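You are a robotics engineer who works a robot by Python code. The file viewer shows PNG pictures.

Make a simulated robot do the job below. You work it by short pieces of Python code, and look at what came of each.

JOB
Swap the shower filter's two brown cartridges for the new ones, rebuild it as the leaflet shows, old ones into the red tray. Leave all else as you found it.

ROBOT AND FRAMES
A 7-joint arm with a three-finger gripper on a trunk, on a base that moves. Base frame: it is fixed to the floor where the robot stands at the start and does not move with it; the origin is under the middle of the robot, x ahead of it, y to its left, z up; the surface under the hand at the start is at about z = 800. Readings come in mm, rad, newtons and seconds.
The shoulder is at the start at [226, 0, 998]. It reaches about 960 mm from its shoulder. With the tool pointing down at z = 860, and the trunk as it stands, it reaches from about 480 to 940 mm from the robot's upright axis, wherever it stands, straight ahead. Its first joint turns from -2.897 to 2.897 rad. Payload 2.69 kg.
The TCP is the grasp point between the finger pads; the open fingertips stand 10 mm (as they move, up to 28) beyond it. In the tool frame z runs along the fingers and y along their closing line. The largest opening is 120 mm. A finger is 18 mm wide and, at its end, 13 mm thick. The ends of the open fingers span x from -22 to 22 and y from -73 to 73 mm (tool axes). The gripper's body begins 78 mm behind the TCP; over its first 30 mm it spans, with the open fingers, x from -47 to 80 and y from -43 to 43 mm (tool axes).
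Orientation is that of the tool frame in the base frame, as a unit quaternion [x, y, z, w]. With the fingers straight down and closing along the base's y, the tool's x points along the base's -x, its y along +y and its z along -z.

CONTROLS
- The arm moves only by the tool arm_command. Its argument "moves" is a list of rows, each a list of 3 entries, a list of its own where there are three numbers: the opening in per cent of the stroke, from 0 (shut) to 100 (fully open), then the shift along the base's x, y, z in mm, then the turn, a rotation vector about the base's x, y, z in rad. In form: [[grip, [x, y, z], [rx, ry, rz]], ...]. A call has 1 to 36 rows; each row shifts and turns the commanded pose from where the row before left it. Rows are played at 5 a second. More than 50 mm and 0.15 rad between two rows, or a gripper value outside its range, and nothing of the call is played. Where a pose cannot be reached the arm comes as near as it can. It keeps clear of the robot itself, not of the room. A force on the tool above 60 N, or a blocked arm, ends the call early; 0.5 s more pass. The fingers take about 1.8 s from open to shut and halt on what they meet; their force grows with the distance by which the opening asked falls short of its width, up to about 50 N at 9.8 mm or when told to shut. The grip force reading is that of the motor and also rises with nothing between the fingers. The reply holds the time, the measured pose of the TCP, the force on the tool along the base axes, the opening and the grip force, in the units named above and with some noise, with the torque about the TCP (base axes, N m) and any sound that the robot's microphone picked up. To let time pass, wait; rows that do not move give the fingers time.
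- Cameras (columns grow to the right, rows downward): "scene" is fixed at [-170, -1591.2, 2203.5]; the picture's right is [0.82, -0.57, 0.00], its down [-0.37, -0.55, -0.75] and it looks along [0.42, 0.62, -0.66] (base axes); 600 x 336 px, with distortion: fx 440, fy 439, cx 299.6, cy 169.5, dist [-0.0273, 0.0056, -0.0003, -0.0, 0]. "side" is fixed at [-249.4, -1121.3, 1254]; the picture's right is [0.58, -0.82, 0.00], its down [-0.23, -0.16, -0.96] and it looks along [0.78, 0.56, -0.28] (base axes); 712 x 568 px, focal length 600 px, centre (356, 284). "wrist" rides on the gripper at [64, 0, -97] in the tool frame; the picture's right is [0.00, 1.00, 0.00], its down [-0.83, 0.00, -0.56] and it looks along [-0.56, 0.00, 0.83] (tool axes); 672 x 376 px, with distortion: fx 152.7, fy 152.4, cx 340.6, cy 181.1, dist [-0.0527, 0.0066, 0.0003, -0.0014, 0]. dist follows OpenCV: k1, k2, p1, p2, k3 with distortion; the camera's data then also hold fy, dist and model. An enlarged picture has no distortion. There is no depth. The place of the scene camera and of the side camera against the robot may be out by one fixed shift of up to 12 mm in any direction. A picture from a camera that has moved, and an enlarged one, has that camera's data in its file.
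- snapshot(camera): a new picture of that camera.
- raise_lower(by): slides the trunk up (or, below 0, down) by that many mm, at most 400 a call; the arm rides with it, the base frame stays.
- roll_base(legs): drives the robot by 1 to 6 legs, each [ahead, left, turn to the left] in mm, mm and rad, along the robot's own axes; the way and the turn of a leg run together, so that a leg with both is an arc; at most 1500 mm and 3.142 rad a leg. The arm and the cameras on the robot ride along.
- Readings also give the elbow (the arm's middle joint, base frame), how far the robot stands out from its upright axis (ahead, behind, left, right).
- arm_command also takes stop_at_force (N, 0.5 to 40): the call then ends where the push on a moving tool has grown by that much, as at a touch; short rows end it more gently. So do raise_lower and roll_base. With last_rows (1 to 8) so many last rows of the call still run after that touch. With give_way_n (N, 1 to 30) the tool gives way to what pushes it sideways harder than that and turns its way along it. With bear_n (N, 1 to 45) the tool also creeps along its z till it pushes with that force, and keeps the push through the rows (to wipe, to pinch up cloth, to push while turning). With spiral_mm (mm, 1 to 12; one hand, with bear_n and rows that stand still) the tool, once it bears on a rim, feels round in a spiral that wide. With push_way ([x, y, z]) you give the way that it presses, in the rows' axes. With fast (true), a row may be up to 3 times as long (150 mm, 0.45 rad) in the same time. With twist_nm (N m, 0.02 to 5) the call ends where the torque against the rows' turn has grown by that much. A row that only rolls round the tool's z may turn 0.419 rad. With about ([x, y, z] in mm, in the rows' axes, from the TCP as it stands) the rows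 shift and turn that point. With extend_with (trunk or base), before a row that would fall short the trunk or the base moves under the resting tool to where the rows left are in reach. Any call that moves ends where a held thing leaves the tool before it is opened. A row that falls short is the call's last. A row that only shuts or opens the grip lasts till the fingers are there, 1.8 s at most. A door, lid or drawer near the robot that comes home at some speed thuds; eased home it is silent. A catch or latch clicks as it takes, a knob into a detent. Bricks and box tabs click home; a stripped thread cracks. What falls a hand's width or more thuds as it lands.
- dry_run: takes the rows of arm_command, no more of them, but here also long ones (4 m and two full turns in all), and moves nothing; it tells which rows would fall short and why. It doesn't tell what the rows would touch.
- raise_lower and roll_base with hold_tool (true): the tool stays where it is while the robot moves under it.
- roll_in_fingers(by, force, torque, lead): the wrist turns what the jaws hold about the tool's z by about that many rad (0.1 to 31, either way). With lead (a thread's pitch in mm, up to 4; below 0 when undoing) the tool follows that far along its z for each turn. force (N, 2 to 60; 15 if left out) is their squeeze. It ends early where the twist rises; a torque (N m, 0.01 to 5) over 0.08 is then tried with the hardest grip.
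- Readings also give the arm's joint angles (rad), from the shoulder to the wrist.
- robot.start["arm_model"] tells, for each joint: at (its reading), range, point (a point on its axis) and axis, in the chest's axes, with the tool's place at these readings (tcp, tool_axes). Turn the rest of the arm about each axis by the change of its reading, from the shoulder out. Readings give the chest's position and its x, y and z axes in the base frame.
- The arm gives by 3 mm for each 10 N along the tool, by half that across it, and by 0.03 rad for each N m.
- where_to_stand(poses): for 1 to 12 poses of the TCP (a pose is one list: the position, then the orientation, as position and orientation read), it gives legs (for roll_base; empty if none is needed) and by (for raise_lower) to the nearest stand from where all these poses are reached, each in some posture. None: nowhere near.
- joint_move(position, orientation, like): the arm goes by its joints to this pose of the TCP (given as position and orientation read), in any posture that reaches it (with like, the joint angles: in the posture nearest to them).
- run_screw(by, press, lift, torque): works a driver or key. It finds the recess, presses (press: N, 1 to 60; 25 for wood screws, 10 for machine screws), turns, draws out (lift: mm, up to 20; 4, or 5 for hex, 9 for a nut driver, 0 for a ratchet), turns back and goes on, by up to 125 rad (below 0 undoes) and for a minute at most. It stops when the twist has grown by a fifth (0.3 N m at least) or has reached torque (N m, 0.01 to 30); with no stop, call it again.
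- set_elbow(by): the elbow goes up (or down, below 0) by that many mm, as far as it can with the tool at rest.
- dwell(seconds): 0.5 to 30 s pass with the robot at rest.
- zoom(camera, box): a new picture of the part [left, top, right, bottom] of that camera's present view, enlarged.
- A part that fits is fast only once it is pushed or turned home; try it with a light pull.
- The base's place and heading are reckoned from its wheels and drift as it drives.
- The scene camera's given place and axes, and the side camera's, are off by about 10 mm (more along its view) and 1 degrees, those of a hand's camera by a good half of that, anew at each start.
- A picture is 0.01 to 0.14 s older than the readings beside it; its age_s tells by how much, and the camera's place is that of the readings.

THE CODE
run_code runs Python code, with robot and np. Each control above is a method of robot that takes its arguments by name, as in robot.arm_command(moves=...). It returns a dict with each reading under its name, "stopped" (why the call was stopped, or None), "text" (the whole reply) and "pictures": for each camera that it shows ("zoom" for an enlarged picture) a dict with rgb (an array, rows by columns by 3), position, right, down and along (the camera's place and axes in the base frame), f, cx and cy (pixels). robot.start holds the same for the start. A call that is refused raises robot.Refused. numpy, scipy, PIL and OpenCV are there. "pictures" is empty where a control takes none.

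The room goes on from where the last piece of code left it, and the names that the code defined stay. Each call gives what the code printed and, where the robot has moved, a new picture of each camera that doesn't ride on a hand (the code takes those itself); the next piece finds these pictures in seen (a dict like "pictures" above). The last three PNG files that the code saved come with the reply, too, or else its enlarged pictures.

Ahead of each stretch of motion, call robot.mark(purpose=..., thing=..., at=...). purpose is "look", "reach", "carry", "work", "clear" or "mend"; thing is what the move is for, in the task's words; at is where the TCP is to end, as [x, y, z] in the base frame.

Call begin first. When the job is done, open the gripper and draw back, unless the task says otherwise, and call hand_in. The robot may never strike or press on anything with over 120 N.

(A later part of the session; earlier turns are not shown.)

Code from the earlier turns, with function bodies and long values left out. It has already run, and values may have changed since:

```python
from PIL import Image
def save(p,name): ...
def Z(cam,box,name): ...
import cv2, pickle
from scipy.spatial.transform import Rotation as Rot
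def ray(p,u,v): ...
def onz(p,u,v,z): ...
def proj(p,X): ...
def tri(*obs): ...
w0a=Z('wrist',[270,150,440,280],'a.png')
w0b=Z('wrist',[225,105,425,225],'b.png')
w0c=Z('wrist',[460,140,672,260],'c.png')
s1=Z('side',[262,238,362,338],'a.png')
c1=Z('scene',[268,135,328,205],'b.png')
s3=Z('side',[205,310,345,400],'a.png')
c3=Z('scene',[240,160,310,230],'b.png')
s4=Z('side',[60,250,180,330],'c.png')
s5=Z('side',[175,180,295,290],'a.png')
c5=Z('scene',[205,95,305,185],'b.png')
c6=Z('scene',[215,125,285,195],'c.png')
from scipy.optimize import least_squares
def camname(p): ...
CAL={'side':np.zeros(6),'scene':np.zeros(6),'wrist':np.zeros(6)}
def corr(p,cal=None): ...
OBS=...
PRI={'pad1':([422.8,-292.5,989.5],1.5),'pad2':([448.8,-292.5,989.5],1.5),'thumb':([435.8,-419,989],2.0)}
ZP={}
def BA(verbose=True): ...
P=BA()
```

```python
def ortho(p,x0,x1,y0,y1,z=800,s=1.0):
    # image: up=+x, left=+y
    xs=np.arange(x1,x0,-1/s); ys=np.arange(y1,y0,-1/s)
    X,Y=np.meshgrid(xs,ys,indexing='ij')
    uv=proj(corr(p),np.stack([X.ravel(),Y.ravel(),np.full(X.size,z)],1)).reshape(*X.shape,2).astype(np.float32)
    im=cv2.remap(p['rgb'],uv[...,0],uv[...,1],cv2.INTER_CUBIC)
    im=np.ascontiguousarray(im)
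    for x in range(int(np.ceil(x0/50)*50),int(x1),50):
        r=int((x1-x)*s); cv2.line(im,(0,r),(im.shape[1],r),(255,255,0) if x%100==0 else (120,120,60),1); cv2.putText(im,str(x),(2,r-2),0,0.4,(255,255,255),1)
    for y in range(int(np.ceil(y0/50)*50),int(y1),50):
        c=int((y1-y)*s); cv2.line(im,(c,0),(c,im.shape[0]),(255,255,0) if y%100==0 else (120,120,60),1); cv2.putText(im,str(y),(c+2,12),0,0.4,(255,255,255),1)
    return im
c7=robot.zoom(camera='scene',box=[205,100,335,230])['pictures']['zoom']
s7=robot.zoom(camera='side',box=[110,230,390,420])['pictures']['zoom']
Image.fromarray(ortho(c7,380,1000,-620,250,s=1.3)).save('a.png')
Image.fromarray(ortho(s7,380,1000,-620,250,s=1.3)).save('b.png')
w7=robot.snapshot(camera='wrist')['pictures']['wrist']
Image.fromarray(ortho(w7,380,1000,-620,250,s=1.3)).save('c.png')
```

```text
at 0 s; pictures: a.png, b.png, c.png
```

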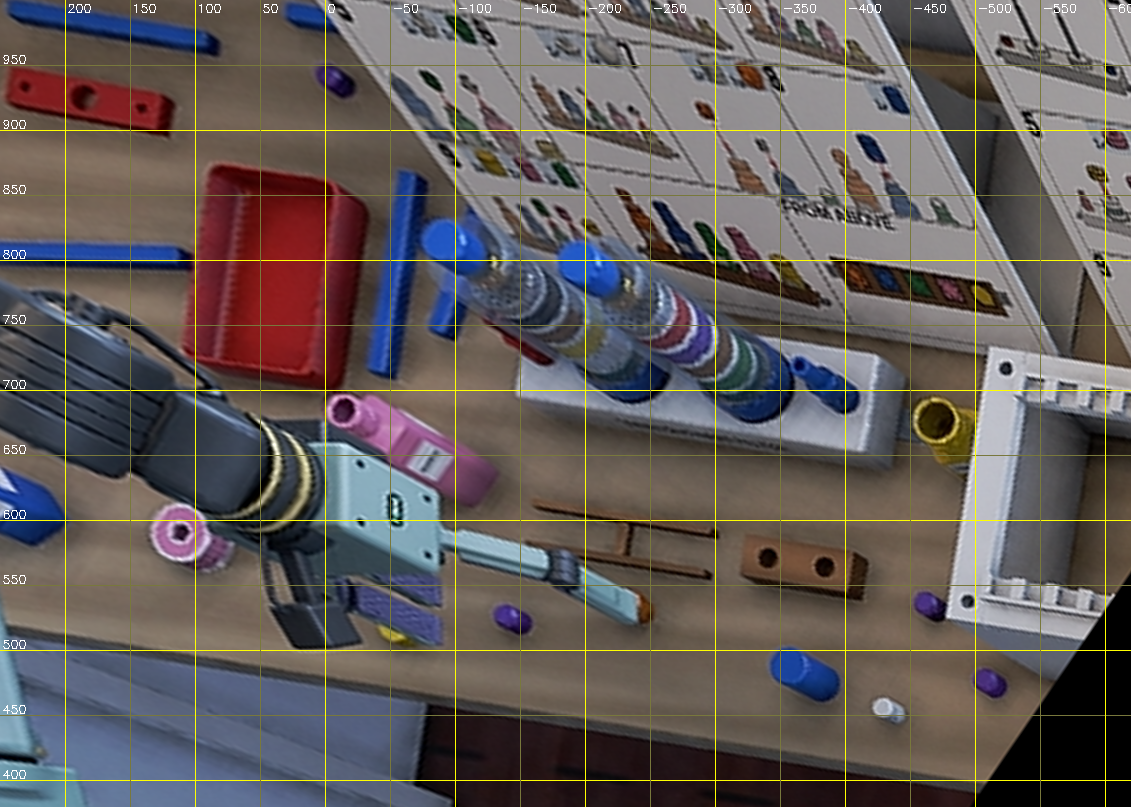

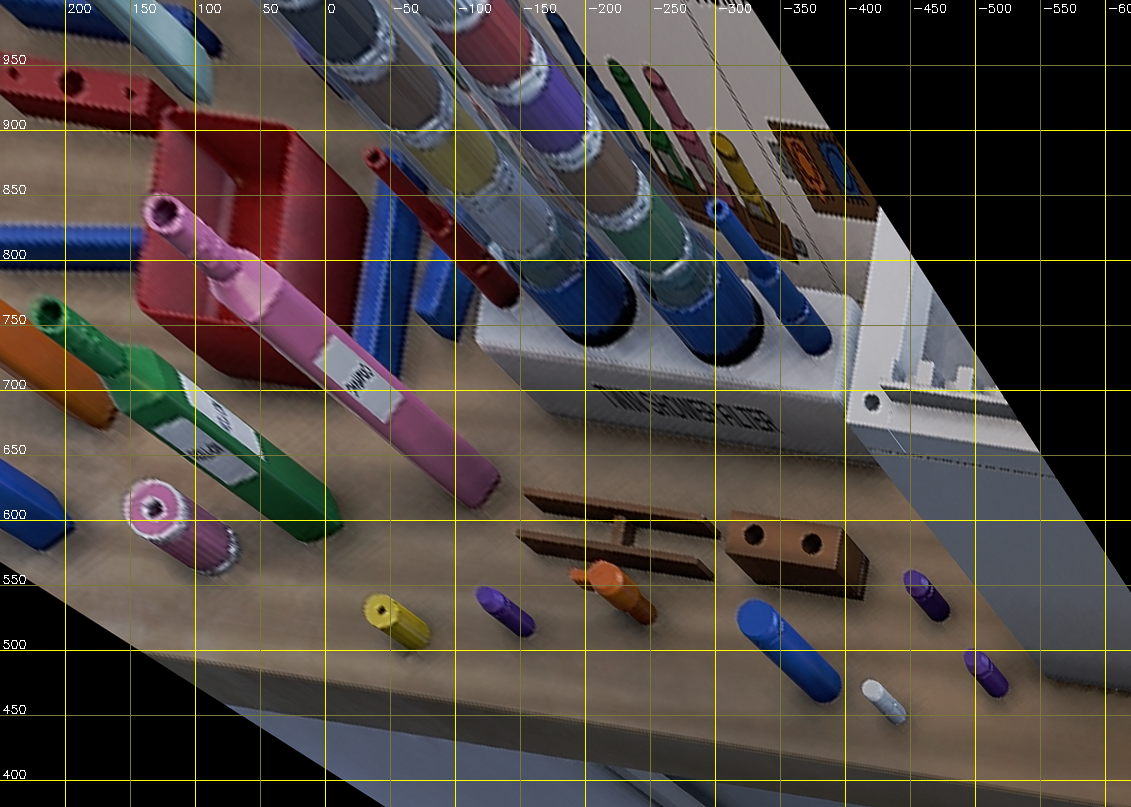

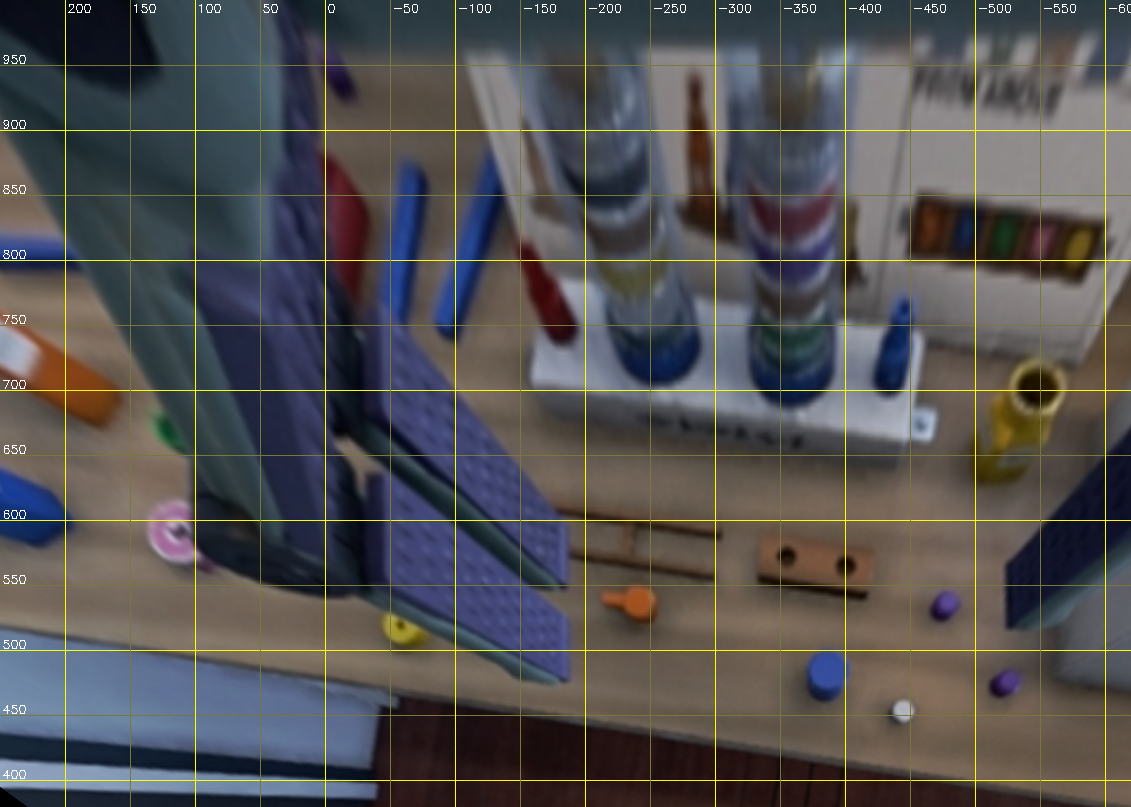

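```python
AX={'L':P['capL'][:2].copy(),'R':P['capR'][:2].copy()}
def oncyl(p,u,v,c,r):
    o,d=ray(corr(p),u,v); oc=o[:2]-c; a=d[:2]@d[:2]; b=2*oc@d[:2]; cc=oc@oc-r*r
    t=(-b-np.sqrt(b*b-4*a*cc))/(2*a); return o+t*d
def lat(p,u,v,c):
    o,d=ray(corr(p),u,v); n=np.array([d[1],-d[0]]);n/=np.linalg.norm(n); t=(c-o[:2])@d[:2]/(d[:2]@d[:2])
    return round(float((o[:2]-c)@n),1), round(float(o[2]+t*d[2]),1)
def big(p,box,k,name,step=20):
    l,t,r,b=box; im=cv2.resize(p['rgb'][t:b,l:r],None,fx=k,fy=k,interpolation=cv2.INTER_CUBIC)
    for u in range((l//step+1)*step,r,step):
        x=int((u-l+.5)*k); cv2.line(im,(x,0),(x,8),(255,255,0),1); cv2.putText(im,str(u),(x-10,20),0,0.35,(255,255,0),1)
    for v in range((t//step+1)*step,b,step):
        y=int((v-t+.5)*k); cv2.line(im,(0,y),(8,y),(255,255,0),1); cv2.putText(im,str(v),(10,y+4),0,0.35,(255,255,0),1)
    Image.fromarray(im).save(name)
big(s1,[320,70,530,490],2.5,'a.png',10)
R_=AX['R']
for n,(ul,ur,v) in {'knob':(374.5,456,115),'house':(344,496,200),'nut':(381,452,172),'strainer':(358,477,210),'red':(359,478,240),'green':(361,479,365),'collar':(341,501,425)}.items():
    print(n,lat(s1,ul,v,R_),lat(s1,ur,v,R_))
col=s1['rgb'][:,416:421].mean(1)
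for v in range(100,480,2): print(v,col[v].astype(int).tolist(),end='; ')
```

```text
knob (-14.8, 954.9) (14.9, 954.6)
house (-26.4, 922.9) (29.4, 922.4)
nut (-12.7, 933.3) (13.3, 933.1)
strainer (-21.4, 919.0) (22.4, 918.5)
red (-21.2, 907.5) (22.7, 907.0)
green (-21.2, 859.1) (22.8, 858.5)
collar (-29.0, 835.6) (30.9, 834.8)
100 [62, 106, 190]; 102 [63, 106, 189]; 104 [81, 110, 186]; 106 [85, 108, 182]; 108 [75, 99, 177]; 110 [23, 56, 137]; 112 [23, 58, 137]; 114 [23, 57, 137]; 116 [23, 58, 138]; 118 [23, 58, 137]; 120 [23, 57, 138]; 122 [23, 57, 137]; 124 [22, 58, 137]; 126 [23, 57, 137]; 128 [22, 58, 137]; 130 [22, 57, 137]; 132 [23, 57, 138]; 134 [23, 58, 137]; 136 [23, 57, 137]; 138 [22, 58, 137]; 140 [23, 56, 132]; 142 [76, 86, 129]; 144 [91, 89, 111]; 146 [82, 84, 96]; 148 [81, 85, 91]; 150 [84, 87, 92]; 152 [50, 53, 59]; 154 [39, 44, 57]; 156 [77, 85, 107]; 158 [69, 73, 81]; 160 [71, 73, 74]; 162 [76, 65, 51]; 164 [93, 71, 38]; 166 [75, 67, 46]; 168 [74, 67, 48]; 170 [74, 68, 47]; 172 [74, 67, 47]; 174 [74, 67, 48]; 176 [75, 67, 48]; 178 [74, 67, 48]; 180 [74, 67, 48]; 182 [70, 64, 47]; 184 [69, 64, 47]; 186 [69, 63, 47]; 188 [69, 65, 54]; 190 [64, 62, 52]; 192 [63, 60, 46]; 194 [62, 60, 46]; 196 [44, 43, 41]; 198 [36, 40, 48]; 200 [50, 55, 61]; 202 [44, 48, 55]; 204 [53, 56, 63]; 206 [61, 65, 71]; 208 [48, 49, 53]; 210 [184, 187, 194]; 212 [130, 148, 173]; 214 [127, 147, 174]; 216 [127, 146, 173]; 218 [126, 146, 172]; 220 [125, 145, 171]; 222 [125, 144, 170]; 224 [123, 144, 169]; 226 [123, 143, 169]; 228 [121, 141, 167]; 230 [120, 140, 166]; 232 [120, 137, 163]; 234 [175, 187, 204]; 236 [116, 133, 152]; 238 [114, 122, 141]; 240 [84, 51, 62]; 242 [90, 45, 54]; 244 [89, 45, 54]; 246 [90, 46, 54]; 248 [90, 46, 54]; 250 [90, 45, 54]; 252 [90, 45, 55]; 254 [89, 46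, 55]; 256 [90, 46, 54]; 258 [88, 45, 54]; 260 [88, 45, 54]; 262 [88, 45, 54]; 264 [88, 44, 54]; 266 [88, 44, 54]; 268 [87, 46, 55]; 270 [50, 38, 50]; 272 [116, 130, 148]; 274 [112, 132, 152]; 276 [117, 133, 151]; 278 [114, 133, 151]; 280 [120, 135, 161]; 282 [52, 48, 98]; 284 [57, 49, 104]; 286 [56, 50, 103]; 288 [58, 51, 104]; 290 [57, 51, 104]; 292 [58, 51, 105]; 294 [57, 51, 103]; 296 [56, 50, 103]; 298 [57, 50, 102]; 300 [57, 50, 102]; 302 [57, 51, 103]; 304 [56, 50, 101]; 306 [56, 50, 101]; 308 [57, 50, 101]; 310 [57, 50, 100]; 312 [32, 34, 65]; 314 [104, 118, 139]; 316 [105, 124, 145]; 318 [105, 122, 141]; 320 [101, 118, 139]; 322 [117, 130, 147]; 324 [67, 62, 62]; 326 [68, 58, 55]; 328 [68, 58, 55]; 330 [67, 58, 54]; 332 [68, 59, 55]; 334 [68, 58, 55]; 336 [68, 59, 55]; 338 [67, 58, 54]; 340 [68, 59, 56]; 342 [67, 58, 56]; 344 [67, 58, 56]; 346 [67, 58, 56]; 348 [66, 58, 56]; 350 [67, 58, 55]; 352 [68, 59, 56]; 354 [42, 43, 49]; 356 [125, 137, 155]; 358 [100, 115, 139]; 360 [85, 97, 120]; 362 [100, 113, 138]; 364 [93, 108, 127]; 366 [47, 71, 68]; 368 [38, 66, 60]; 370 [38, 66, 60]; 372 [38, 66, 59]; 374 [38, 66, 60]; 376 [38, 66, 60]; 378 [39, 66, 60]; 380 [38, 65, 59]; 382 [39, 65, 59]; 384 [38, 65, 59]; 386 [37, 64, 58]; 388 [38, 64, 59]; 390 [38, 63, 59]; 392 [37, 62, 58]; 394 [39, 62, 58]; 396 [43, 54, 59]; 398 [79, 86, 104]; 400 [83, 94, 114]; 402 [68, 88, 102]; 404 [32, 55, 68]; 406 [32, 54, 66]; 408 [35, 54, 65]; 410 [26, 38, 49]; 412 [29, 41, 51]; 414 [30, 43, 52]; 416 [30, 42, 52]; 418 [27, 41, 51]; 420 [70, 87, 100]; 422 [24, 40, 72]; 424 [77, 96, 154]; 426 [14, 39, 85]; 428 [15, 41, 84]; 430 [14, 39, 83]; 432 [14, 39, 82]; 434 [13, 38, 81]; 436 [14, 39, 81]; 438 [13, 38, 80]; 440 [14, 38, 79]; 442 [15, 38, 78]; 444 [15, 37, 76]; 446 [14, 37, 76]; 448 [14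, 35, 74]; 450 [12, 33, 70]; 452 [12, 31, 68]; 454 [11, 29, 66]; 456 [9, 24, 59]; 458 [12, 22, 51]; 460 [15, 15, 21]; 462 [0, 1, 0]; 464 [2, 3, 4]; 466 [2, 3, 4]; 468 [1, 1, 2]; 470 [70, 70, 76]; 472 [101, 104, 116]; 474 [112, 115, 127]; 476 [131, 134, 144]; 478 [138, 141, 150];
at 0 s; pictures: a.png
```

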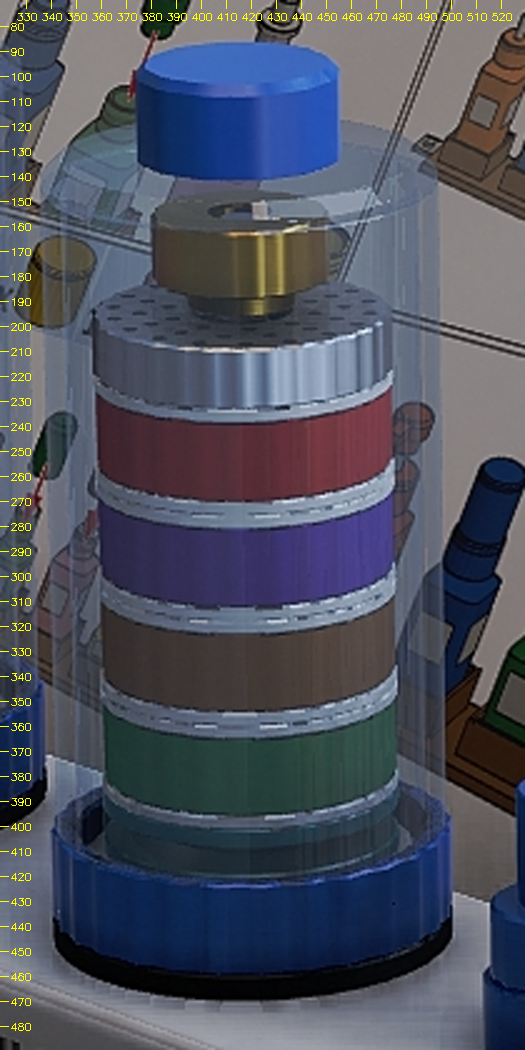

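```python
R_=AX['R']+np.array([0.4,-0.5])
for n,(v,r) in {'knob top edge':(109,15),'knob bottom':(141,15),'nut top':(163,13),'nut body bottom':(189,13),'nut neck bottom':(198,8),'strainer top':(209,22),'strainer bot':(233,22),'red/purple':(276,22),'purple/brown':(318,22),'brown/green':(360,22),'green bot':(402,22),'collar top':(424,30),'collar bot':(459,30),'oring bot':(469,30)}.items():
    print(n,oncyl(s1,418,v,R_,r))
def Q(yaw):  # fingers down, turned about base z from the start pose
    return (Rot.from_rotvec([0,0,yaw])*Rot.from_quat([0,1,0,0]))
def state():
    return last
last=robot.start
for yaw in (-0.16,):
  for tgt in ([688,-357,1010],[688,-357,960],[480,-305,940],[618,457,830],[785,30,840]):
    d=np.array(tgt)-np.array(last['position'])
    print(tgt,robot.dry_run(moves=[[100,d.tolist(),[0,0,yaw]]])['text'])
print(last['text'])
```

```text
knob top edge [ 676.6 -366.7  960.6]
knob bottom [ 676.5 -366.6  948.7]
nut top [ 678.  -365.3  939.9]
nut body bottom [ 678.  -365.2  930.2]
nut neck bottom [ 681.8 -362.   925.4]
strainer top [ 670.9 -370.8  925.1]
strainer bot [ 670.9 -370.7  916.1]
red/purple [ 670.8 -370.6  899.8]
purple/brown [ 670.7 -370.5  883.8]
brown/green [ 670.6 -370.3  867.7]
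green bot [ 670.5 -370.2  851.5]
collar top [ 664.2 -375.2  845.7]
collar bot [ 664.1 -375.1  832.1]
oring bot [ 664.1 -375.1  828.2]
[688, -357, 1010] every row is in reach
[688, -357, 960] every row is in reach
[480, -305, 940] every row is in reach
[618, 457, 830] would fall short: row 1 (row 1: joint 7 at its end (1 is at the shoulder); short by 157.0 mm and 0.035 rad; another posture of the arm reaches the last pose; with extend_with the robot looks for a place from which the rows are in reach)
[785, 30, 840] every row is in reach
time: 0.0
position: [435.8, -352.5, 999.0]
orientation: [0.001, 1.0, -0.001, 0.0]
ft_force: [-0.3, -0.4, -0.2]
ft_torque: [0.01, -0.01, 0.02]
finger_gap: 120.1
finger_force: 0.1
joint angles: [0.031, 1.826, 1.105, 1.908, 1.154, 1.902, 1.072]
elbow: [569.9, -41.9, 1104.1]
trunk travel left (down, up): [-575.0, 38.0]
robot x, y, heading: [-0.7, 2.6, 0.002]
stands out: [640.0, 306.0, 306.0, 434.0]
chest position: [126.8, 0.1, 997.5]
chest axes: [[1.0, 0.0, 0.0], [0.0, 1.0, 0.0], [0.0, 0.0, 1.0]]
at 0 s; pictures: scene, side
```

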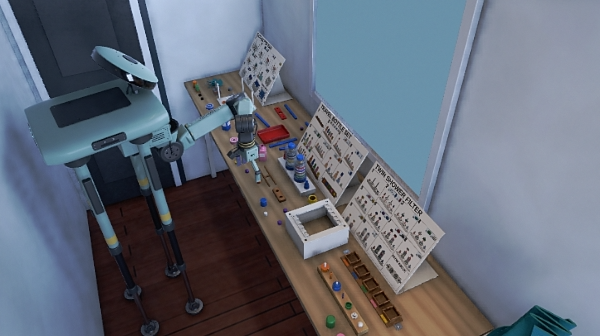

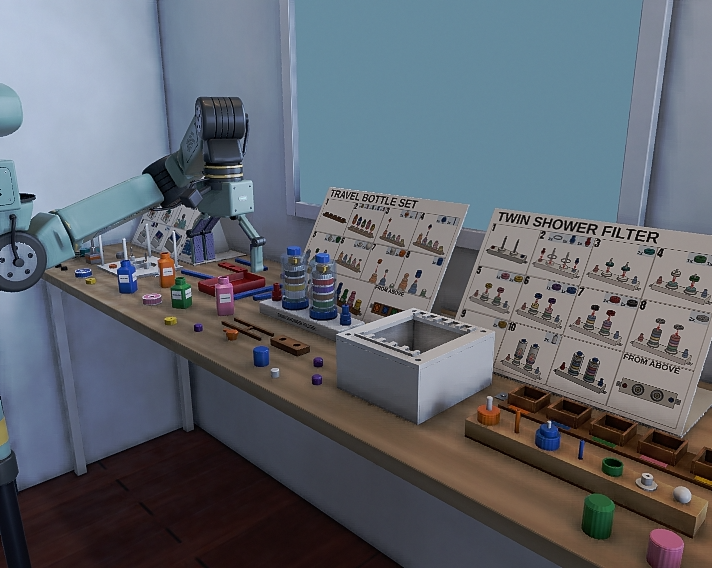

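```python
LOG=[]
def yaw_of(q):
    R=Rot.from_quat(q).as_matrix(); return float(np.arctan2(-R[0,1],R[1,1]))
def tilt_of(q):
    R=Rot.from_quat(q).as_matrix(); return R[:2,2]
def show(r,full=False):
    global last
    last=r; LOG.append({k:v for k,v in r.items() if k!='pictures'})
    if full: print(r['text']); return r
    print('t',r['time'],'pos',r['position'],'yaw %.3f'%yaw_of(r['orientation']),'tilt',np.round(tilt_of(r['orientation']),4).tolist(),'F',r['ft_force'],'T',r['ft_torque'],'gap',r['finger_gap'],'gf',r['finger_force'],'j7',r['joint angles'][6],'stopped:',r['stopped'])
    std=('time','position','orientation','ft_force','ft_torque','finger_gap','finger_force','joint angles','elbow','trunk travel','robot x','stands out','chest')
    ex=[l for l in r['text'].split('\n') if not l.startswith(std)]
    if ex: print('   ',ex)
    return r
GRIP=100.0
def pct(mm): return float(np.clip(mm/1.2,0,100))
def plan(wps,yaw=None,gap=None,v=42,blend=35,gspan=(0,1),yspan=(0,1),acc=14,vend=None,start=None):
    """rounded path through wps with ease in/out; yaw and opening change on the way"""
    p0=np.array(start if start is not None else last['position'],float)
    pts=[p0]+[np.array(w,float) for w in wps]
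    dense=[pts[0]]
    bl=blend if hasattr(blend,'__len__') else [blend]*len(pts)
    for i in range(1,len(pts)-1):
        a,b,c=pts[i-1],pts[i],pts[i+1]; la=np.linalg.norm(b-a); lc=np.linalg.norm(c-b)
        if la<1e-6 or lc<1e-6: continue
        r=min(bl[i-1],la*(0.95 if i==1 else .5),lc*(0.95 if i==len(pts)-2 else .5)); A=b+(a-b)/la*r; C=b+(c-b)/lc*r
        for t in np.linspace(0,1,15): dense.append((1-t)**2*A+2*t*(1-t)*b+t*t*C)
    dense.append(pts[-1]); dense=np.array(dense)
    s=np.concatenate([[0],np.cumsum(np.linalg.norm(np.diff(dense,axis=0),axis=1))]); L=s[-1]
    R0=Rot.from_quat(last['orientation']); y1=yaw_of(last['orientation']) if yaw is None else yaw
    rv=(Q(y1)*R0.inv()).as_rotvec()
    n=1
    while True:
        k=np.arange(n); sp=np.minimum(v,np.minimum(acc*(k+.7),acc*0.8*(n-k-.4)))
        fr=np.cumsum(sp)/sp.sum()
        fy=np.clip((fr-yspan[0])/(yspan[1]-yspan[0]),0,1)
        if sp.sum()>=L and np.max(np.diff(np.r_[0,fy]))*np.linalg.norm(rv)<=0.14: break
        n+=1
    Pp=np.stack([np.interp(fr*L,s,dense[:,j]) for j in range(3)],1)
    fg=np.clip((fr-gspan[0])/(gspan[1]-gspan[0]),0,1); g1=GRIP if gap is None else pct(gap)
    rows=[];pp=p0;py=0
    for i in range(n):
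        rows.append([round(GRIP+(g1-GRIP)*fg[i],2),(Pp[i]-pp).round(3).tolist(),(rv*(fy[i]-py)).round(5).tolist()]); pp=Pp[i];py=fy[i]
    return rows
def run(rows,**kw):
    global GRIP
    r=robot.arm_command(moves=rows,**kw); GRIP=rows[-1][0]; return show(r)
def go(wps,yaw=None,gap=None,kw={},**pk):
    rows=plan(wps,yaw,gap,**pk)
    d=robot.dry_run(moves=rows)['text']
    if 'every row is in reach' not in d: print('NOT RUN:',d); raise RuntimeError(d)
    return run(rows,**kw)
def W(box,name=None):
    p=robot.zoom(camera='wrist',box=box)['pictures']['zoom']
    p['tcp']=np.array(last['position']); p['q']=np.array(last['orientation'])
    if name: save(p,name)
    return p
robot.mark(purpose='reach',thing='housing by the blue nozzle',at=[688,-357,978])
go([[688,-357,1008]],yaw=0,gap=48)
w1=W([255,120,425,290],'a.png')
s8=Z('side',[275,200,375,290],'b.png')
w1f=robot.snapshot(camera='wrist')['pictures']['wrist']; save(w1f,'c.png')
```

```text
t 2.4 pos [688.0, -357.3, 1009.1] yaw 0.002 tilt [-0.008, 0.004] F [-0.7, 0.4, -0.1] T [-0.02, 0.04, 0.0] gap 47.9 gf 0.0 j7 1.845 stopped: None
    ["joints allow a turn about the tool's z of: [1.047, -4.887]"]
at 2 s; pictures: scene, side, a.png, b.png, c.png
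```

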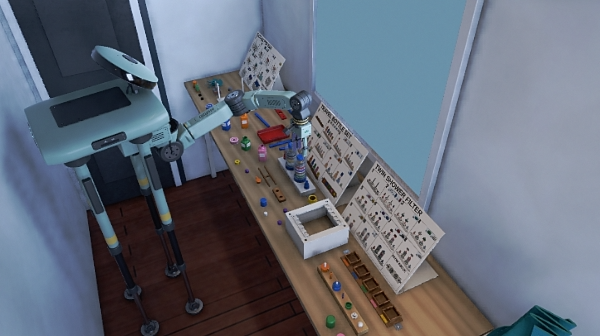

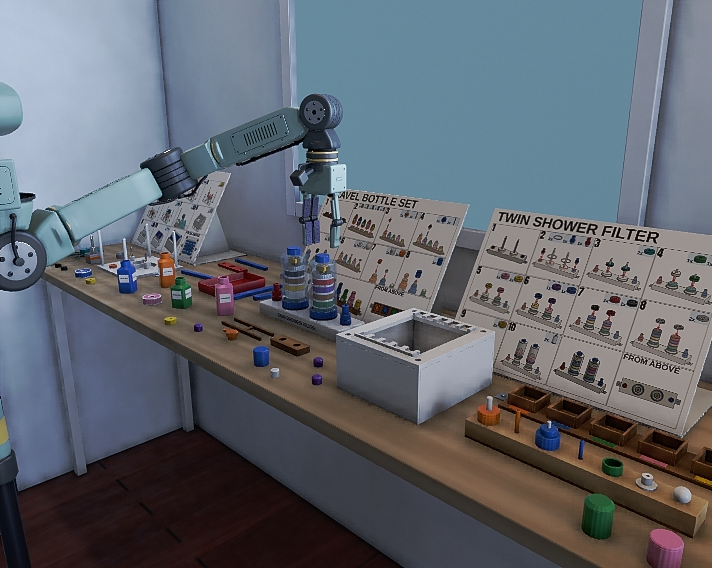

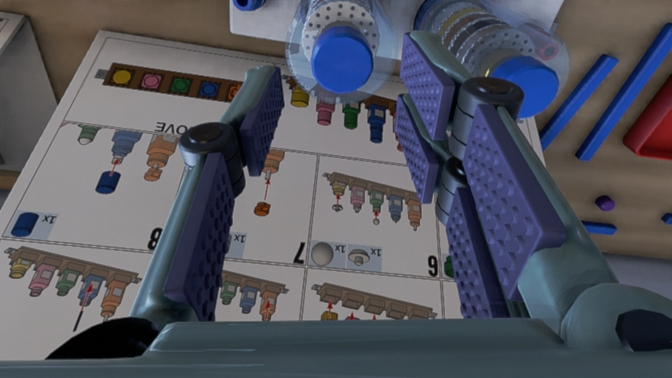

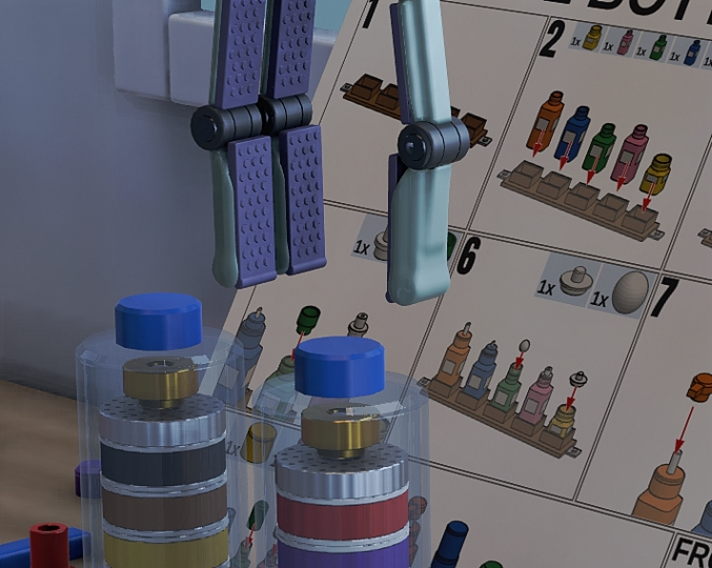

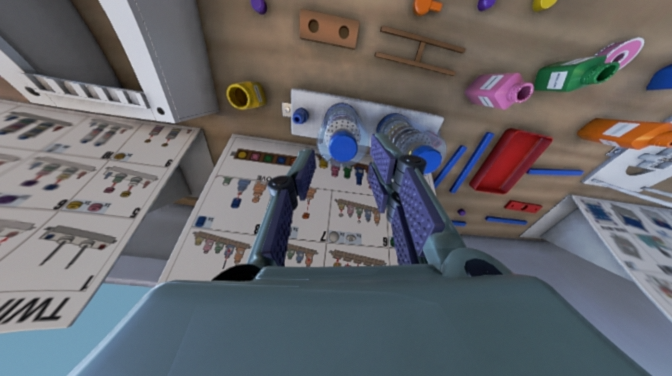

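```python
w1a=W([270,90,450,190],'a.png')
w1b=W([215,0,475,140],'b.png')
w1c=W([430,20,660,215],'c.png')
print(last['text'])
```

```text
time: 2.4
position: [688.0, -357.3, 1009.1]
orientation: [-0.001, 1.0, 0.002, -0.004]
ft_force: [-0.7, 0.4, -0.1]
ft_torque: [-0.02, 0.04, 0.0]
finger_gap: 47.9
finger_force: 0.0
joint angles: [0.026, 1.887, 1.326, 1.192, 1.347, 1.911, 1.845]
elbow: [562.3, -43.7, 1120.6]
joints allow a turn about the tool's z of: [1.047, -4.887]
trunk travel left (down, up): [-575.0, 38.0]
robot x, y, heading: [-0.7, 2.6, 0.002]
stands out: [737.0, 306.0, 306.0, 403.0]
chest position: [126.3, 0.1, 998.9]
chest axes: [[1.0, 0.0, 0.0], [0.0, 1.0, 0.0], [0.0, 0.0, 1.0]]
at 2 s; pictures: a.png, b.png, c.png
```

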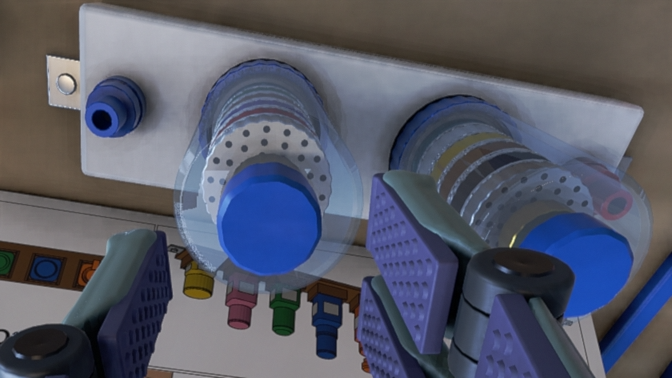

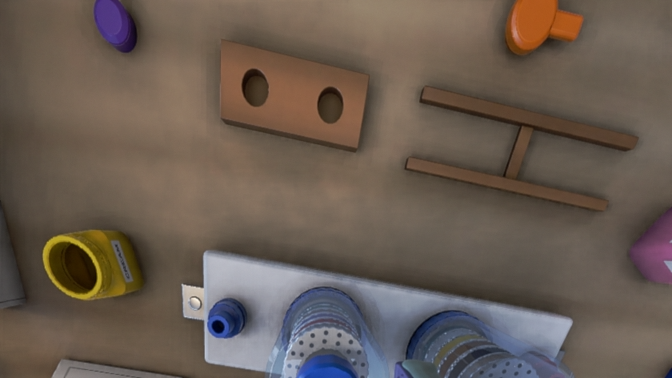

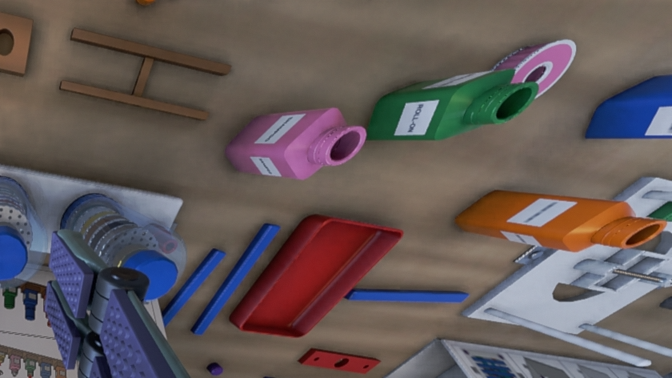

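```python
def toolpt(r,t): return np.array(r['position'])+Rot.from_quat(r['orientation']).apply(t)
r1=last
for nm,t,uv in (('p1',[13,24,28],(256,284)),('p2',[-13,24,28],(307,270))):
    X=toolpt(r1,t); print(nm,X,lat(s8,*uv,X[:2]))
X=toolpt(r1,[13,24,0]); print('pad top',lat(s8,250,139,X[:2]))
X=toolpt(r1,[0,-30,28]); print('thumb',lat(s8,415,300,X[:2]))
for t in ([22,24,27],[4,24,27],[-4,24,27],[-22,24,27],[9,-24,27],[-9,-24,27]): print(t,proj(corr(w1a),toolpt(r1,t)))
print(proj(corr(w1a),P['capR']),proj(corr(w1a),P['capL']),proj(corr(w1a),P['nozb']),proj(corr(w1a),P['nozr']))
def circ(c,z,r,n=60):
    a=np.linspace(0,2*np.pi,n); return np.stack([c[0]+r*np.cos(a),c[1]+r*np.sin(a),np.full(n,z)],1)
def over(p,curves,name,box=None,k=2):
    l,t,r,b=box or [0,0,p['rgb'].shape[1],p['rgb'].shape[0]]
    im=cv2.resize(p['rgb'][t:b,l:r],None,fx=k,fy=k,interpolation=cv2.INTER_CUBIC); q=corr(p)
    for c in curves:
        uv=(proj(q,c)-[l,t]+.5)*k-.5
        for u,v in uv:
            if abs(u)<1e4 and abs(v)<1e4: cv2.circle(im,(int(round(u)),int(round(v))),1,(0,255,0),-1)
    Image.fromarray(im).save(name)
def tower(c): return [circ(c,961.8,14),circ(c,960.6,15),circ(c,948.7,28),circ(c,925,22),circ(c,832,30)]
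over(w1a,tower(AX['R'])+tower(AX['L']),'a.png')
```

```text
p1 [ 674.7 -333.2  981.3] (-1.0, 981.9)
p2 [ 700.7 -333.2  981.1] (-0.8, 982.1)
pad top (-2.4, 1030.0)
thumb (0.5, 981.6)
[22, 24, 27] [[387.4 187.6]]
[4, 24, 27] [[378.2 259.1]]
[-4, 24, 27] [[374.5 287.7]]
[-22, 24, 27] [[367.1 345.8]]
[9, -24, 27] [[184.  240.4]]
[-9, -24, 27] [[189.4 304.6]]
[[282.1 241.5]] [[590.1 287.7]] [[112.2 128.5]] [[623.  213.3]]
at 2 s; pictures: a.png
```

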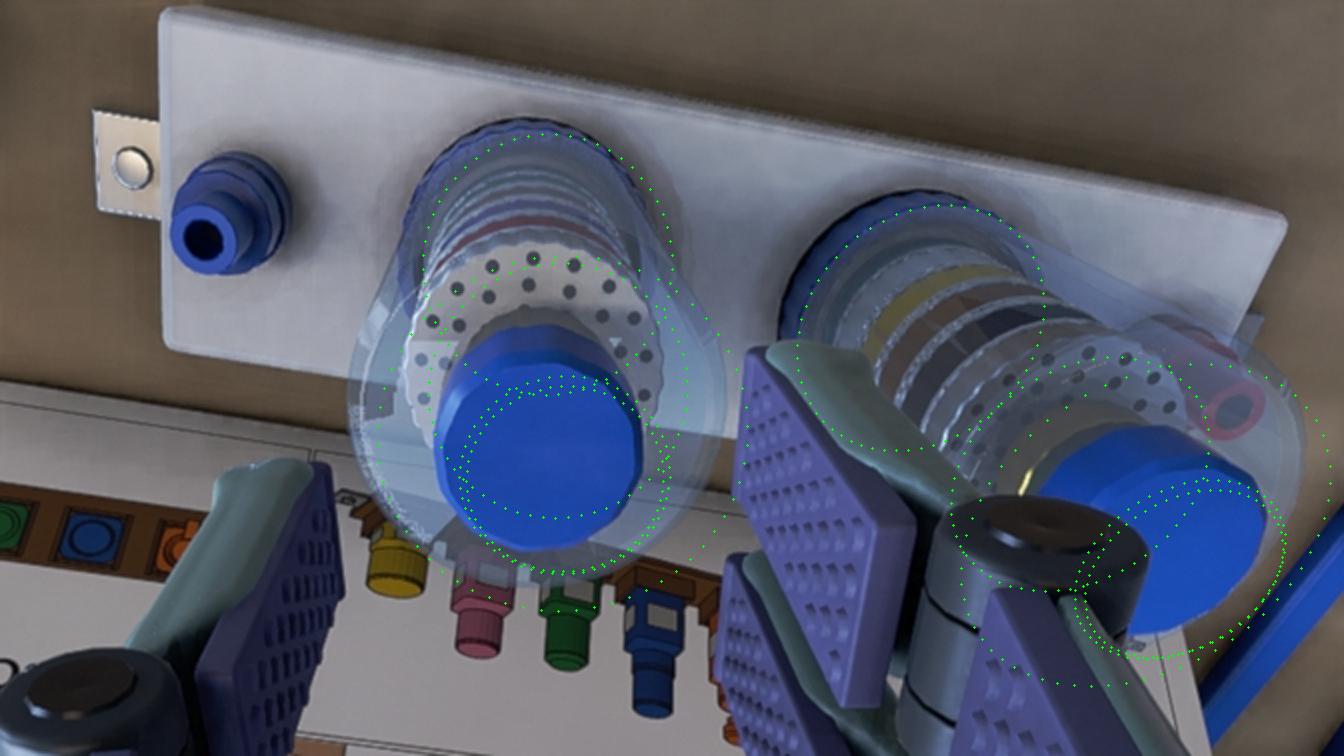

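```python
OBS['capR']+=[(w1a,270,227),(s8,339,345)]
OBS['capL']+=[(s8,158,301)]
OBS['nozb']+=[(w1a,101,120),(w1b,219,326)]
OBS['nozr']+=[(w1a,615,205)]
OBS['h1']+=[(w1b,330,105)]; OBS['h2']+=[(w1b,255,87)]
OBS['pur2']+=[(w1b,110,17)]
OBS['pbot']+=[(w1c,346,145)]
OBS['obot']+=[(w1c,643,236)]
OBS['newpink']+=[(w1c,538,72)]
OBS['redbar']+=[(w1c,341,362)]
OBS['screwtab']=[(w1a,66,83),(w0a,190,177),(w1b,196,302)]
OBS['gbot']=[(w1c,516,101),(s5,73,508)]
# fingertip pad corners (tool frame)
for nm,t,uv in (('f1',[22,24,27.2],(373,175)),('f2',[4,24,27.2],(366,247)),('f3',[-4,24,27.2],(363,278)),('f5',[9,-24,27.2],(165,232)),('f6',[-9,-24,27.2],(172,297))):
    OBS[nm]=[(w1a,*uv)]; PRI[nm]=(toolpt(r1,t),0.7)
OBS['p1b']=[(s8,256,284)]; PRI['p1b']=(toolpt(r1,[13,25,27.2]),0.8)
OBS['p2b']=[(s8,307,270)]; PRI['p2b']=(toolpt(r1,[-13,25,27.2]),0.8)
P=BA()
AX={'L':P['capL'][:2].copy(),'R':P['capR'][:2].copy()}
over(w1a,tower(AX['R'])+tower(AX['L']),'a.png')
```

```text
side [-14.6   3.4  10.5] [-0.07, 0.07, 0.06]
scene [-14.    3.8  28.5] [0.33, 0.59, 0.65]
wrist [-0.4  4.1  3. ] [0.35, -0.65, 1.13]
bluecap [ 475.8 -379.   830.4] [0.2, 0.6, 0.4]
white [ 450.7 -435.3  814.4] [0.0, 0.2, 0.1]
pur1 [ 471.  -512.   814.8] [0.2, 0.2, 0.7]
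pur2 [ 528.8 -468.4  814.9] [0.4, 0.6, 0.9, 1.3, 0.5]
h1 [ 564.  -351.5  815.3] [0.3, 0.6, 0.5, 0.6, 0.3]
h2 [ 556.2 -394.4  815.5] [0.1, 0.4, 0.3, 0.8, 0.4]
orcap [ 530.3 -245.5  818.6] [0.1, 0.2]
nozb [ 674.3 -423.4  868.3] [0.1, 0.7, 0.8, 0.2, 0.5, 0.5]
nozr [ 714.1 -199.3  867.6] [0.2, 0.6, 0.3]
capL [ 701.9 -265.5  961.9] [0.2, 0.7, 0.8, 0.2]
capR [ 686.  -356.6  962. ] [0.3, 0.5, 0.4, 0.5, 0.3]
newblue [629.6 451.3 816.7] [0.2, 1.6, 1.0]
newpink [588.9  90.8 817.2] [0.1, 1.8, 0.4, 1.8]
y1 [518.7 -66.6 812.6] [0.0, 0.1]
y2 [601.7 370.9 811.6] [0.1, 0.2]
bbot [610.5 217.2 882.4] [0.3, 0.6]
obot [704.7 182.5 888.5] [0.3, 1.4, 0.7]
oring [710.2 432.9 819.4] [0.0, 0.1]
ybot [ 641.4 -509.6  854. ] [0.2, 0.2]
pbot [ 635.8 -110.9  886.2] [0.1, 0.5, 0.1]
redbar [926.5 172.9 807.2] [0.1, 0.8, 2.1]
scr1 [ 420.4 -392.3 1127.7] [0.0, 0.1]
scr2 [ 452.8 -394.2 1128.1] [0.1, 0.6]
scr3 [ 420.1 -393.  1091.9] [0.1, 0.5]
scr4 [ 453.4 -393.9 1092. ] [0.0, 0.1]
pad1 [ 423.4 -291.2  990.5] [0.1, 2.7]
pad2 [ 449.2 -291.9  990.6] [0.1, 1.4]
thumb [ 436.  -418.3  990.4] [0.3, 2.3]
screwtab [ 668.  -454.2  808. ] [0.5, 0.4, 0.6]
gbot [611.4   8.6 870.2] [1.1, 0.5]
f1 [ 665.8 -333.2  982.2] [0.1]
f2 [ 683.6 -333.1  982. ] [0.1]
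f3 [ 691.8 -333.1  982. ] [0.1]
f5 [ 678.8 -381.6  981.9] [0.3]
f6 [ 696.7 -381.7  981.7] [0.3]
p1b [ 674.5 -332.1  981.6] [0.2]
p2b [ 700.6 -332.2  981.6] [0.1]
at 2 s; pictures: a.png
```

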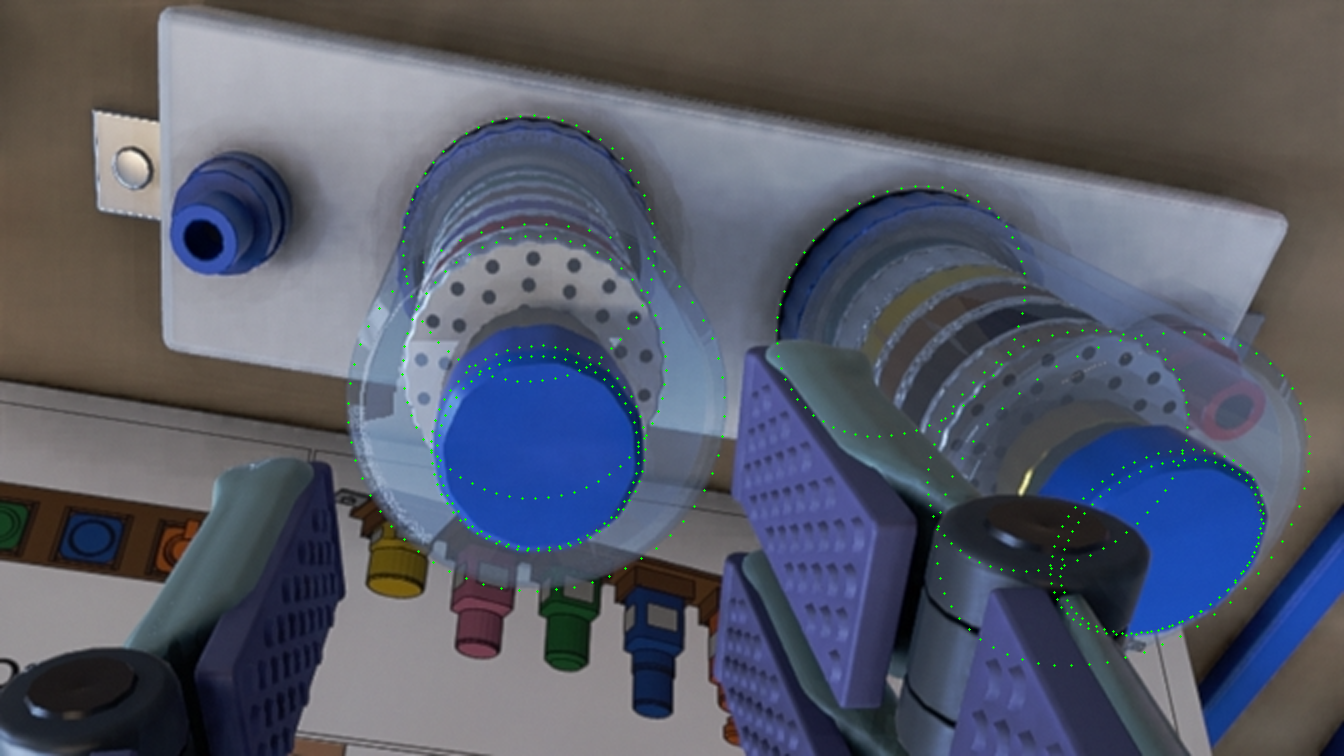

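```python
go([[686,-356.6,977.8]],yaw=0,gap=44)
def grip(mm,n=1,**kw): return run([[pct(mm),[0,0,0],[0,0,0]]]*n,**kw)
grip(23,3)
s9=Z('side',[275,215,375,305],'a.png')
w2=W([270,110,420,230],'b.png')
```

```text
t 3.4 pos [687.0, -356.1, 977.0] yaw 0.002 tilt [0.008, -0.004] F [0.7, -0.4, -0.2] T [0.01, -0.04, 0.02] gap 44.0 gf 0.1 j7 1.806 stopped: None
    ["joints allow a turn about the tool's z of: [1.222, -4.887]"]
t 4.8 pos [686.2, -356.2, 977.8] yaw 0.004 tilt [0.006, -0.002] F [-0.4, 3.0, -0.6] T [0.13, 0.04, 0.12] gap 29.0 gf 26.4 j7 1.805 stopped: None
    ['mean force: [-0.38, 1.5, 0.05]', "joints allow a turn about the tool's z of: [1.222, -4.887]"]
at 5 s; pictures: scene, side, a.png, b.png
```

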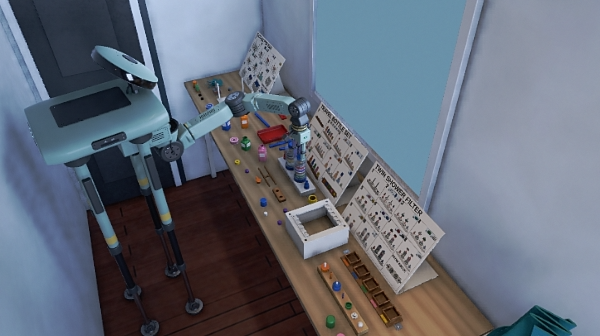

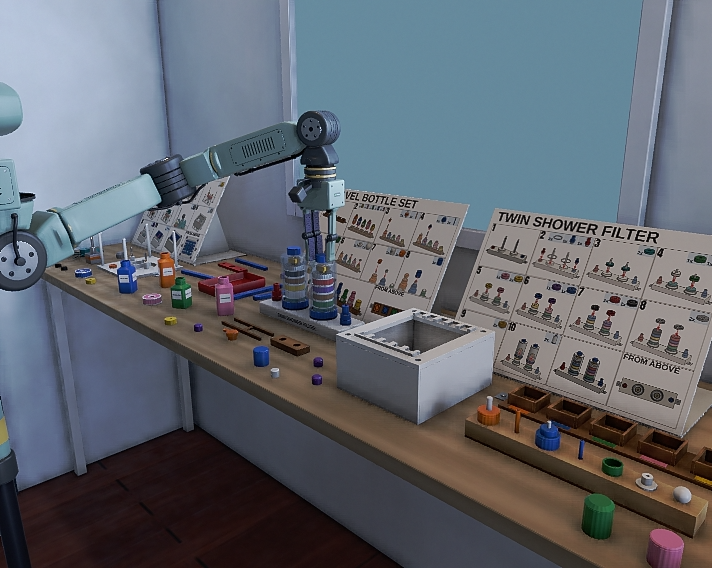

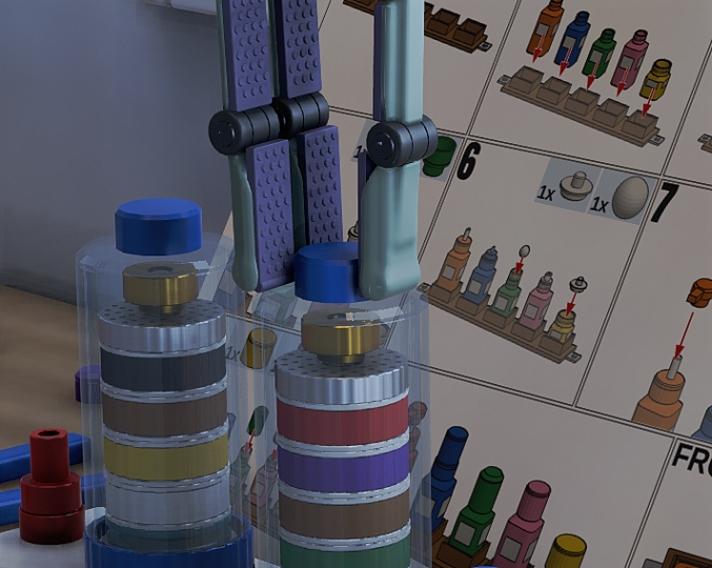

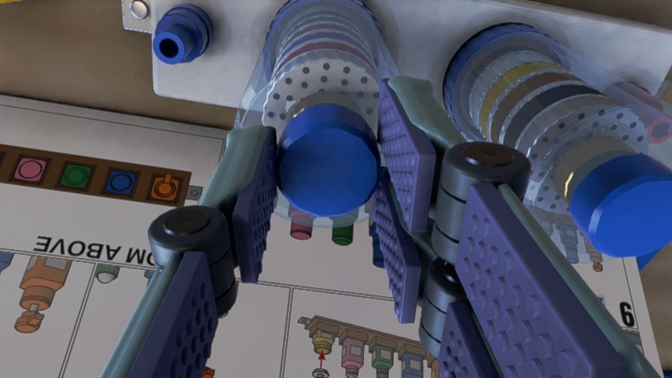

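```python
# keep track of the commanded pose myself
CP=np.array([686,-356.3,976.7]); CR=Rot.from_rotvec([0,0,0])*Q(0)
CR=Rot.from_quat(LOG[-2]['orientation'])
def sync():
    global CP,CR
    CP=np.array(last['position'],float); CR=Rot.from_quat(last['orientation'])
def plan(wps,yaw=None,gap=None,v=42,blend=35,gspan=(0,1),yspan=(0,1),acc=14):
    p0=CP.copy()
    pts=[p0]+[np.array(w,float) for w in wps]
    dense=[pts[0]]
    bl=blend if hasattr(blend,'__len__') else [blend]*len(pts)
    for i in range(1,len(pts)-1):
        a,b,c=pts[i-1],pts[i],pts[i+1]; la=np.linalg.norm(b-a); lc=np.linalg.norm(c-b)
        if la<1e-6 or lc<1e-6: continue
        r=min(bl[i-1],la*(0.95 if i==1 else .5),lc*(0.95 if i==len(pts)-2 else .5)); A=b+(a-b)/la*r; C=b+(c-b)/lc*r
        for t in np.linspace(0,1,15): dense.append((1-t)**2*A+2*t*(1-t)*b+t*t*C)
    dense.append(pts[-1]); dense=np.array(dense)
    s=np.concatenate([[0],np.cumsum(np.linalg.norm(np.diff(dense,axis=0),axis=1))]); L=s[-1]
    y0=yaw_of(CR.as_quat()); y1=y0 if yaw is None else yaw
    dy=y1-y0; tilt=(Q(y0)*CR.inv()).as_rotvec()
    n=1
    while True:
        k=np.arange(n); sp=np.minimum(v,np.minimum(acc*(k+.7),acc*0.8*(n-k-.4)))
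        fr=np.cumsum(sp)/sp.sum()
        fy=np.clip((fr-yspan[0])/(yspan[1]-yspan[0]),0,1)
        if sp.sum()>=L and np.max(np.diff(np.r_[0,fy]))*np.hypot(dy,np.linalg.norm(tilt))<=0.14: break
        n+=1
    Pp=np.stack([np.interp(fr*L,s,dense[:,j]) for j in range(3)],1)
    fg=np.clip((fr-gspan[0])/(gspan[1]-gspan[0]),0,1); g1=GRIP if gap is None else pct(gap)
    rows=[];pp=p0;Rp=CR
    for i in range(n):
        Ri=Rot.from_rotvec([0,0,dy*fy[i]])*Rot.from_rotvec(tilt*fr[i])*CR
        rows.append([round(GRIP+(g1-GRIP)*fg[i],2),(Pp[i]-pp).round(3).tolist(),(Ri*Rp.inv()).as_rotvec().round(5).tolist()]); pp=Pp[i];Rp=Ri
    return rows
def run(rows,**kw):
    global GRIP,CP,CR
    r=robot.arm_command(moves=rows,**kw); GRIP=rows[-1][0]; show(r)
    if r['stopped'] or 'bear_n' in kw or 'give_way_n' in kw: sync()
    else:
        for g,d,w in rows: CP=CP+np.array(d); CR=Rot.from_rotvec(w)*CR
    print('    cmd',CP,'meas-cmd',np.array(r['position'])-CP)
    return r
robot.mark(purpose='work',thing='housing by the blue nozzle',at=[686,-356.5,984])
r=go([[686.2,-356.2,984]],yaw=0,v=2.5,kw=dict(stop_at_force=10))
s10=Z('side',[275,235,375,335],'a.png')
```

```text
t 6.1 pos [686.5, -356.3, 977.9] yaw -0.002 tilt [-0.004, 0.004] F [-0.4, 0.7, -2.7] T [0.07, 0.04, -0.01] gap 29.0 gf 26.0 j7 1.817 stopped: stopped in row 3: the force on the tool changed by as much as was asked; the commanded pose now lies on the row's line, as far along as the tool got
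    ["joints allow a turn about the tool's z of: [1.047, -4.887]", "stopped in row 3: the force on the tool changed by as much as was asked; the commanded pose now lies on the row's line, as far along as the tool got"]
    cmd [ 686.5 -356.3  977.9] meas-cmd [0. 0. 0.]
at 6 s; pictures: scene, side, a.png
```

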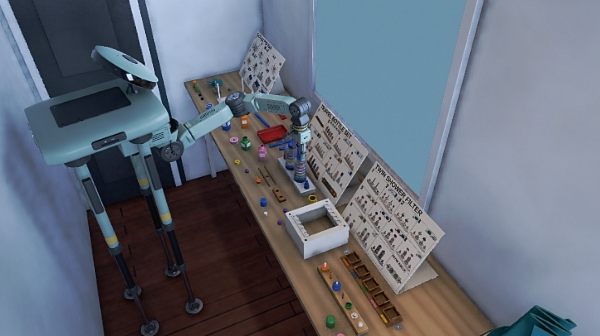

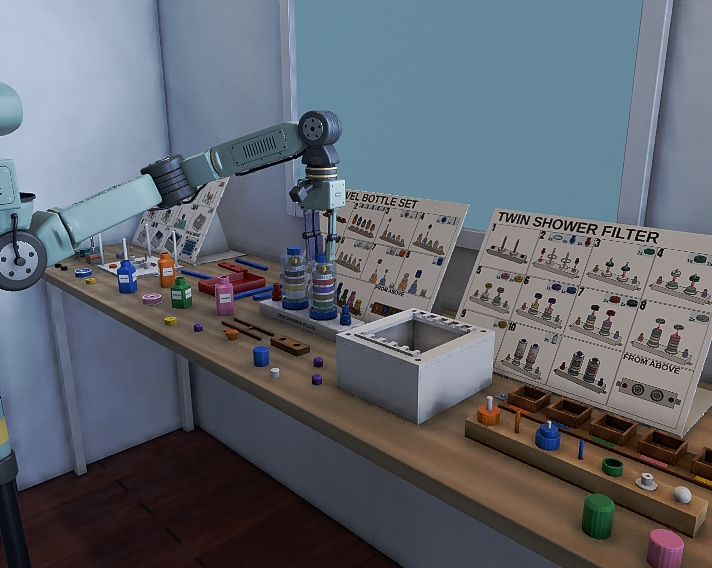

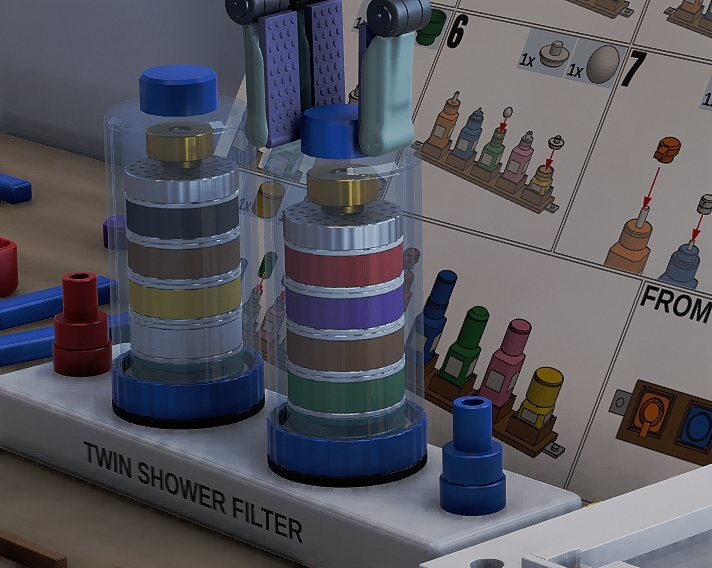

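```python
r=run([[pct(20),[0,0,0],[0,0,0.1]]]+[[pct(20),[0,0,0.05],[0,0,0.25]]]*4,twist_nm=1.2)
s11=Z('side',[275,235,375,335],'a.png')
w3=W([270,110,420,230],'b.png')
```

```text
t 7.5 pos [686.5, -356.5, 978.6] yaw 1.096 tilt [0.001, -0.0017] F [1.0, -1.5, 0.4] T [-0.24, -0.43, -0.03] gap 29.0 gf 38.6 j7 0.731 stopped: None
    ["joints allow a turn about the tool's z of: [2.269, -3.84]"]
    cmd [ 686.5 -356.3  978.1] meas-cmd [ 0.  -0.2  0.5]
at 8 s; pictures: scene, side, a.png, b.png
```

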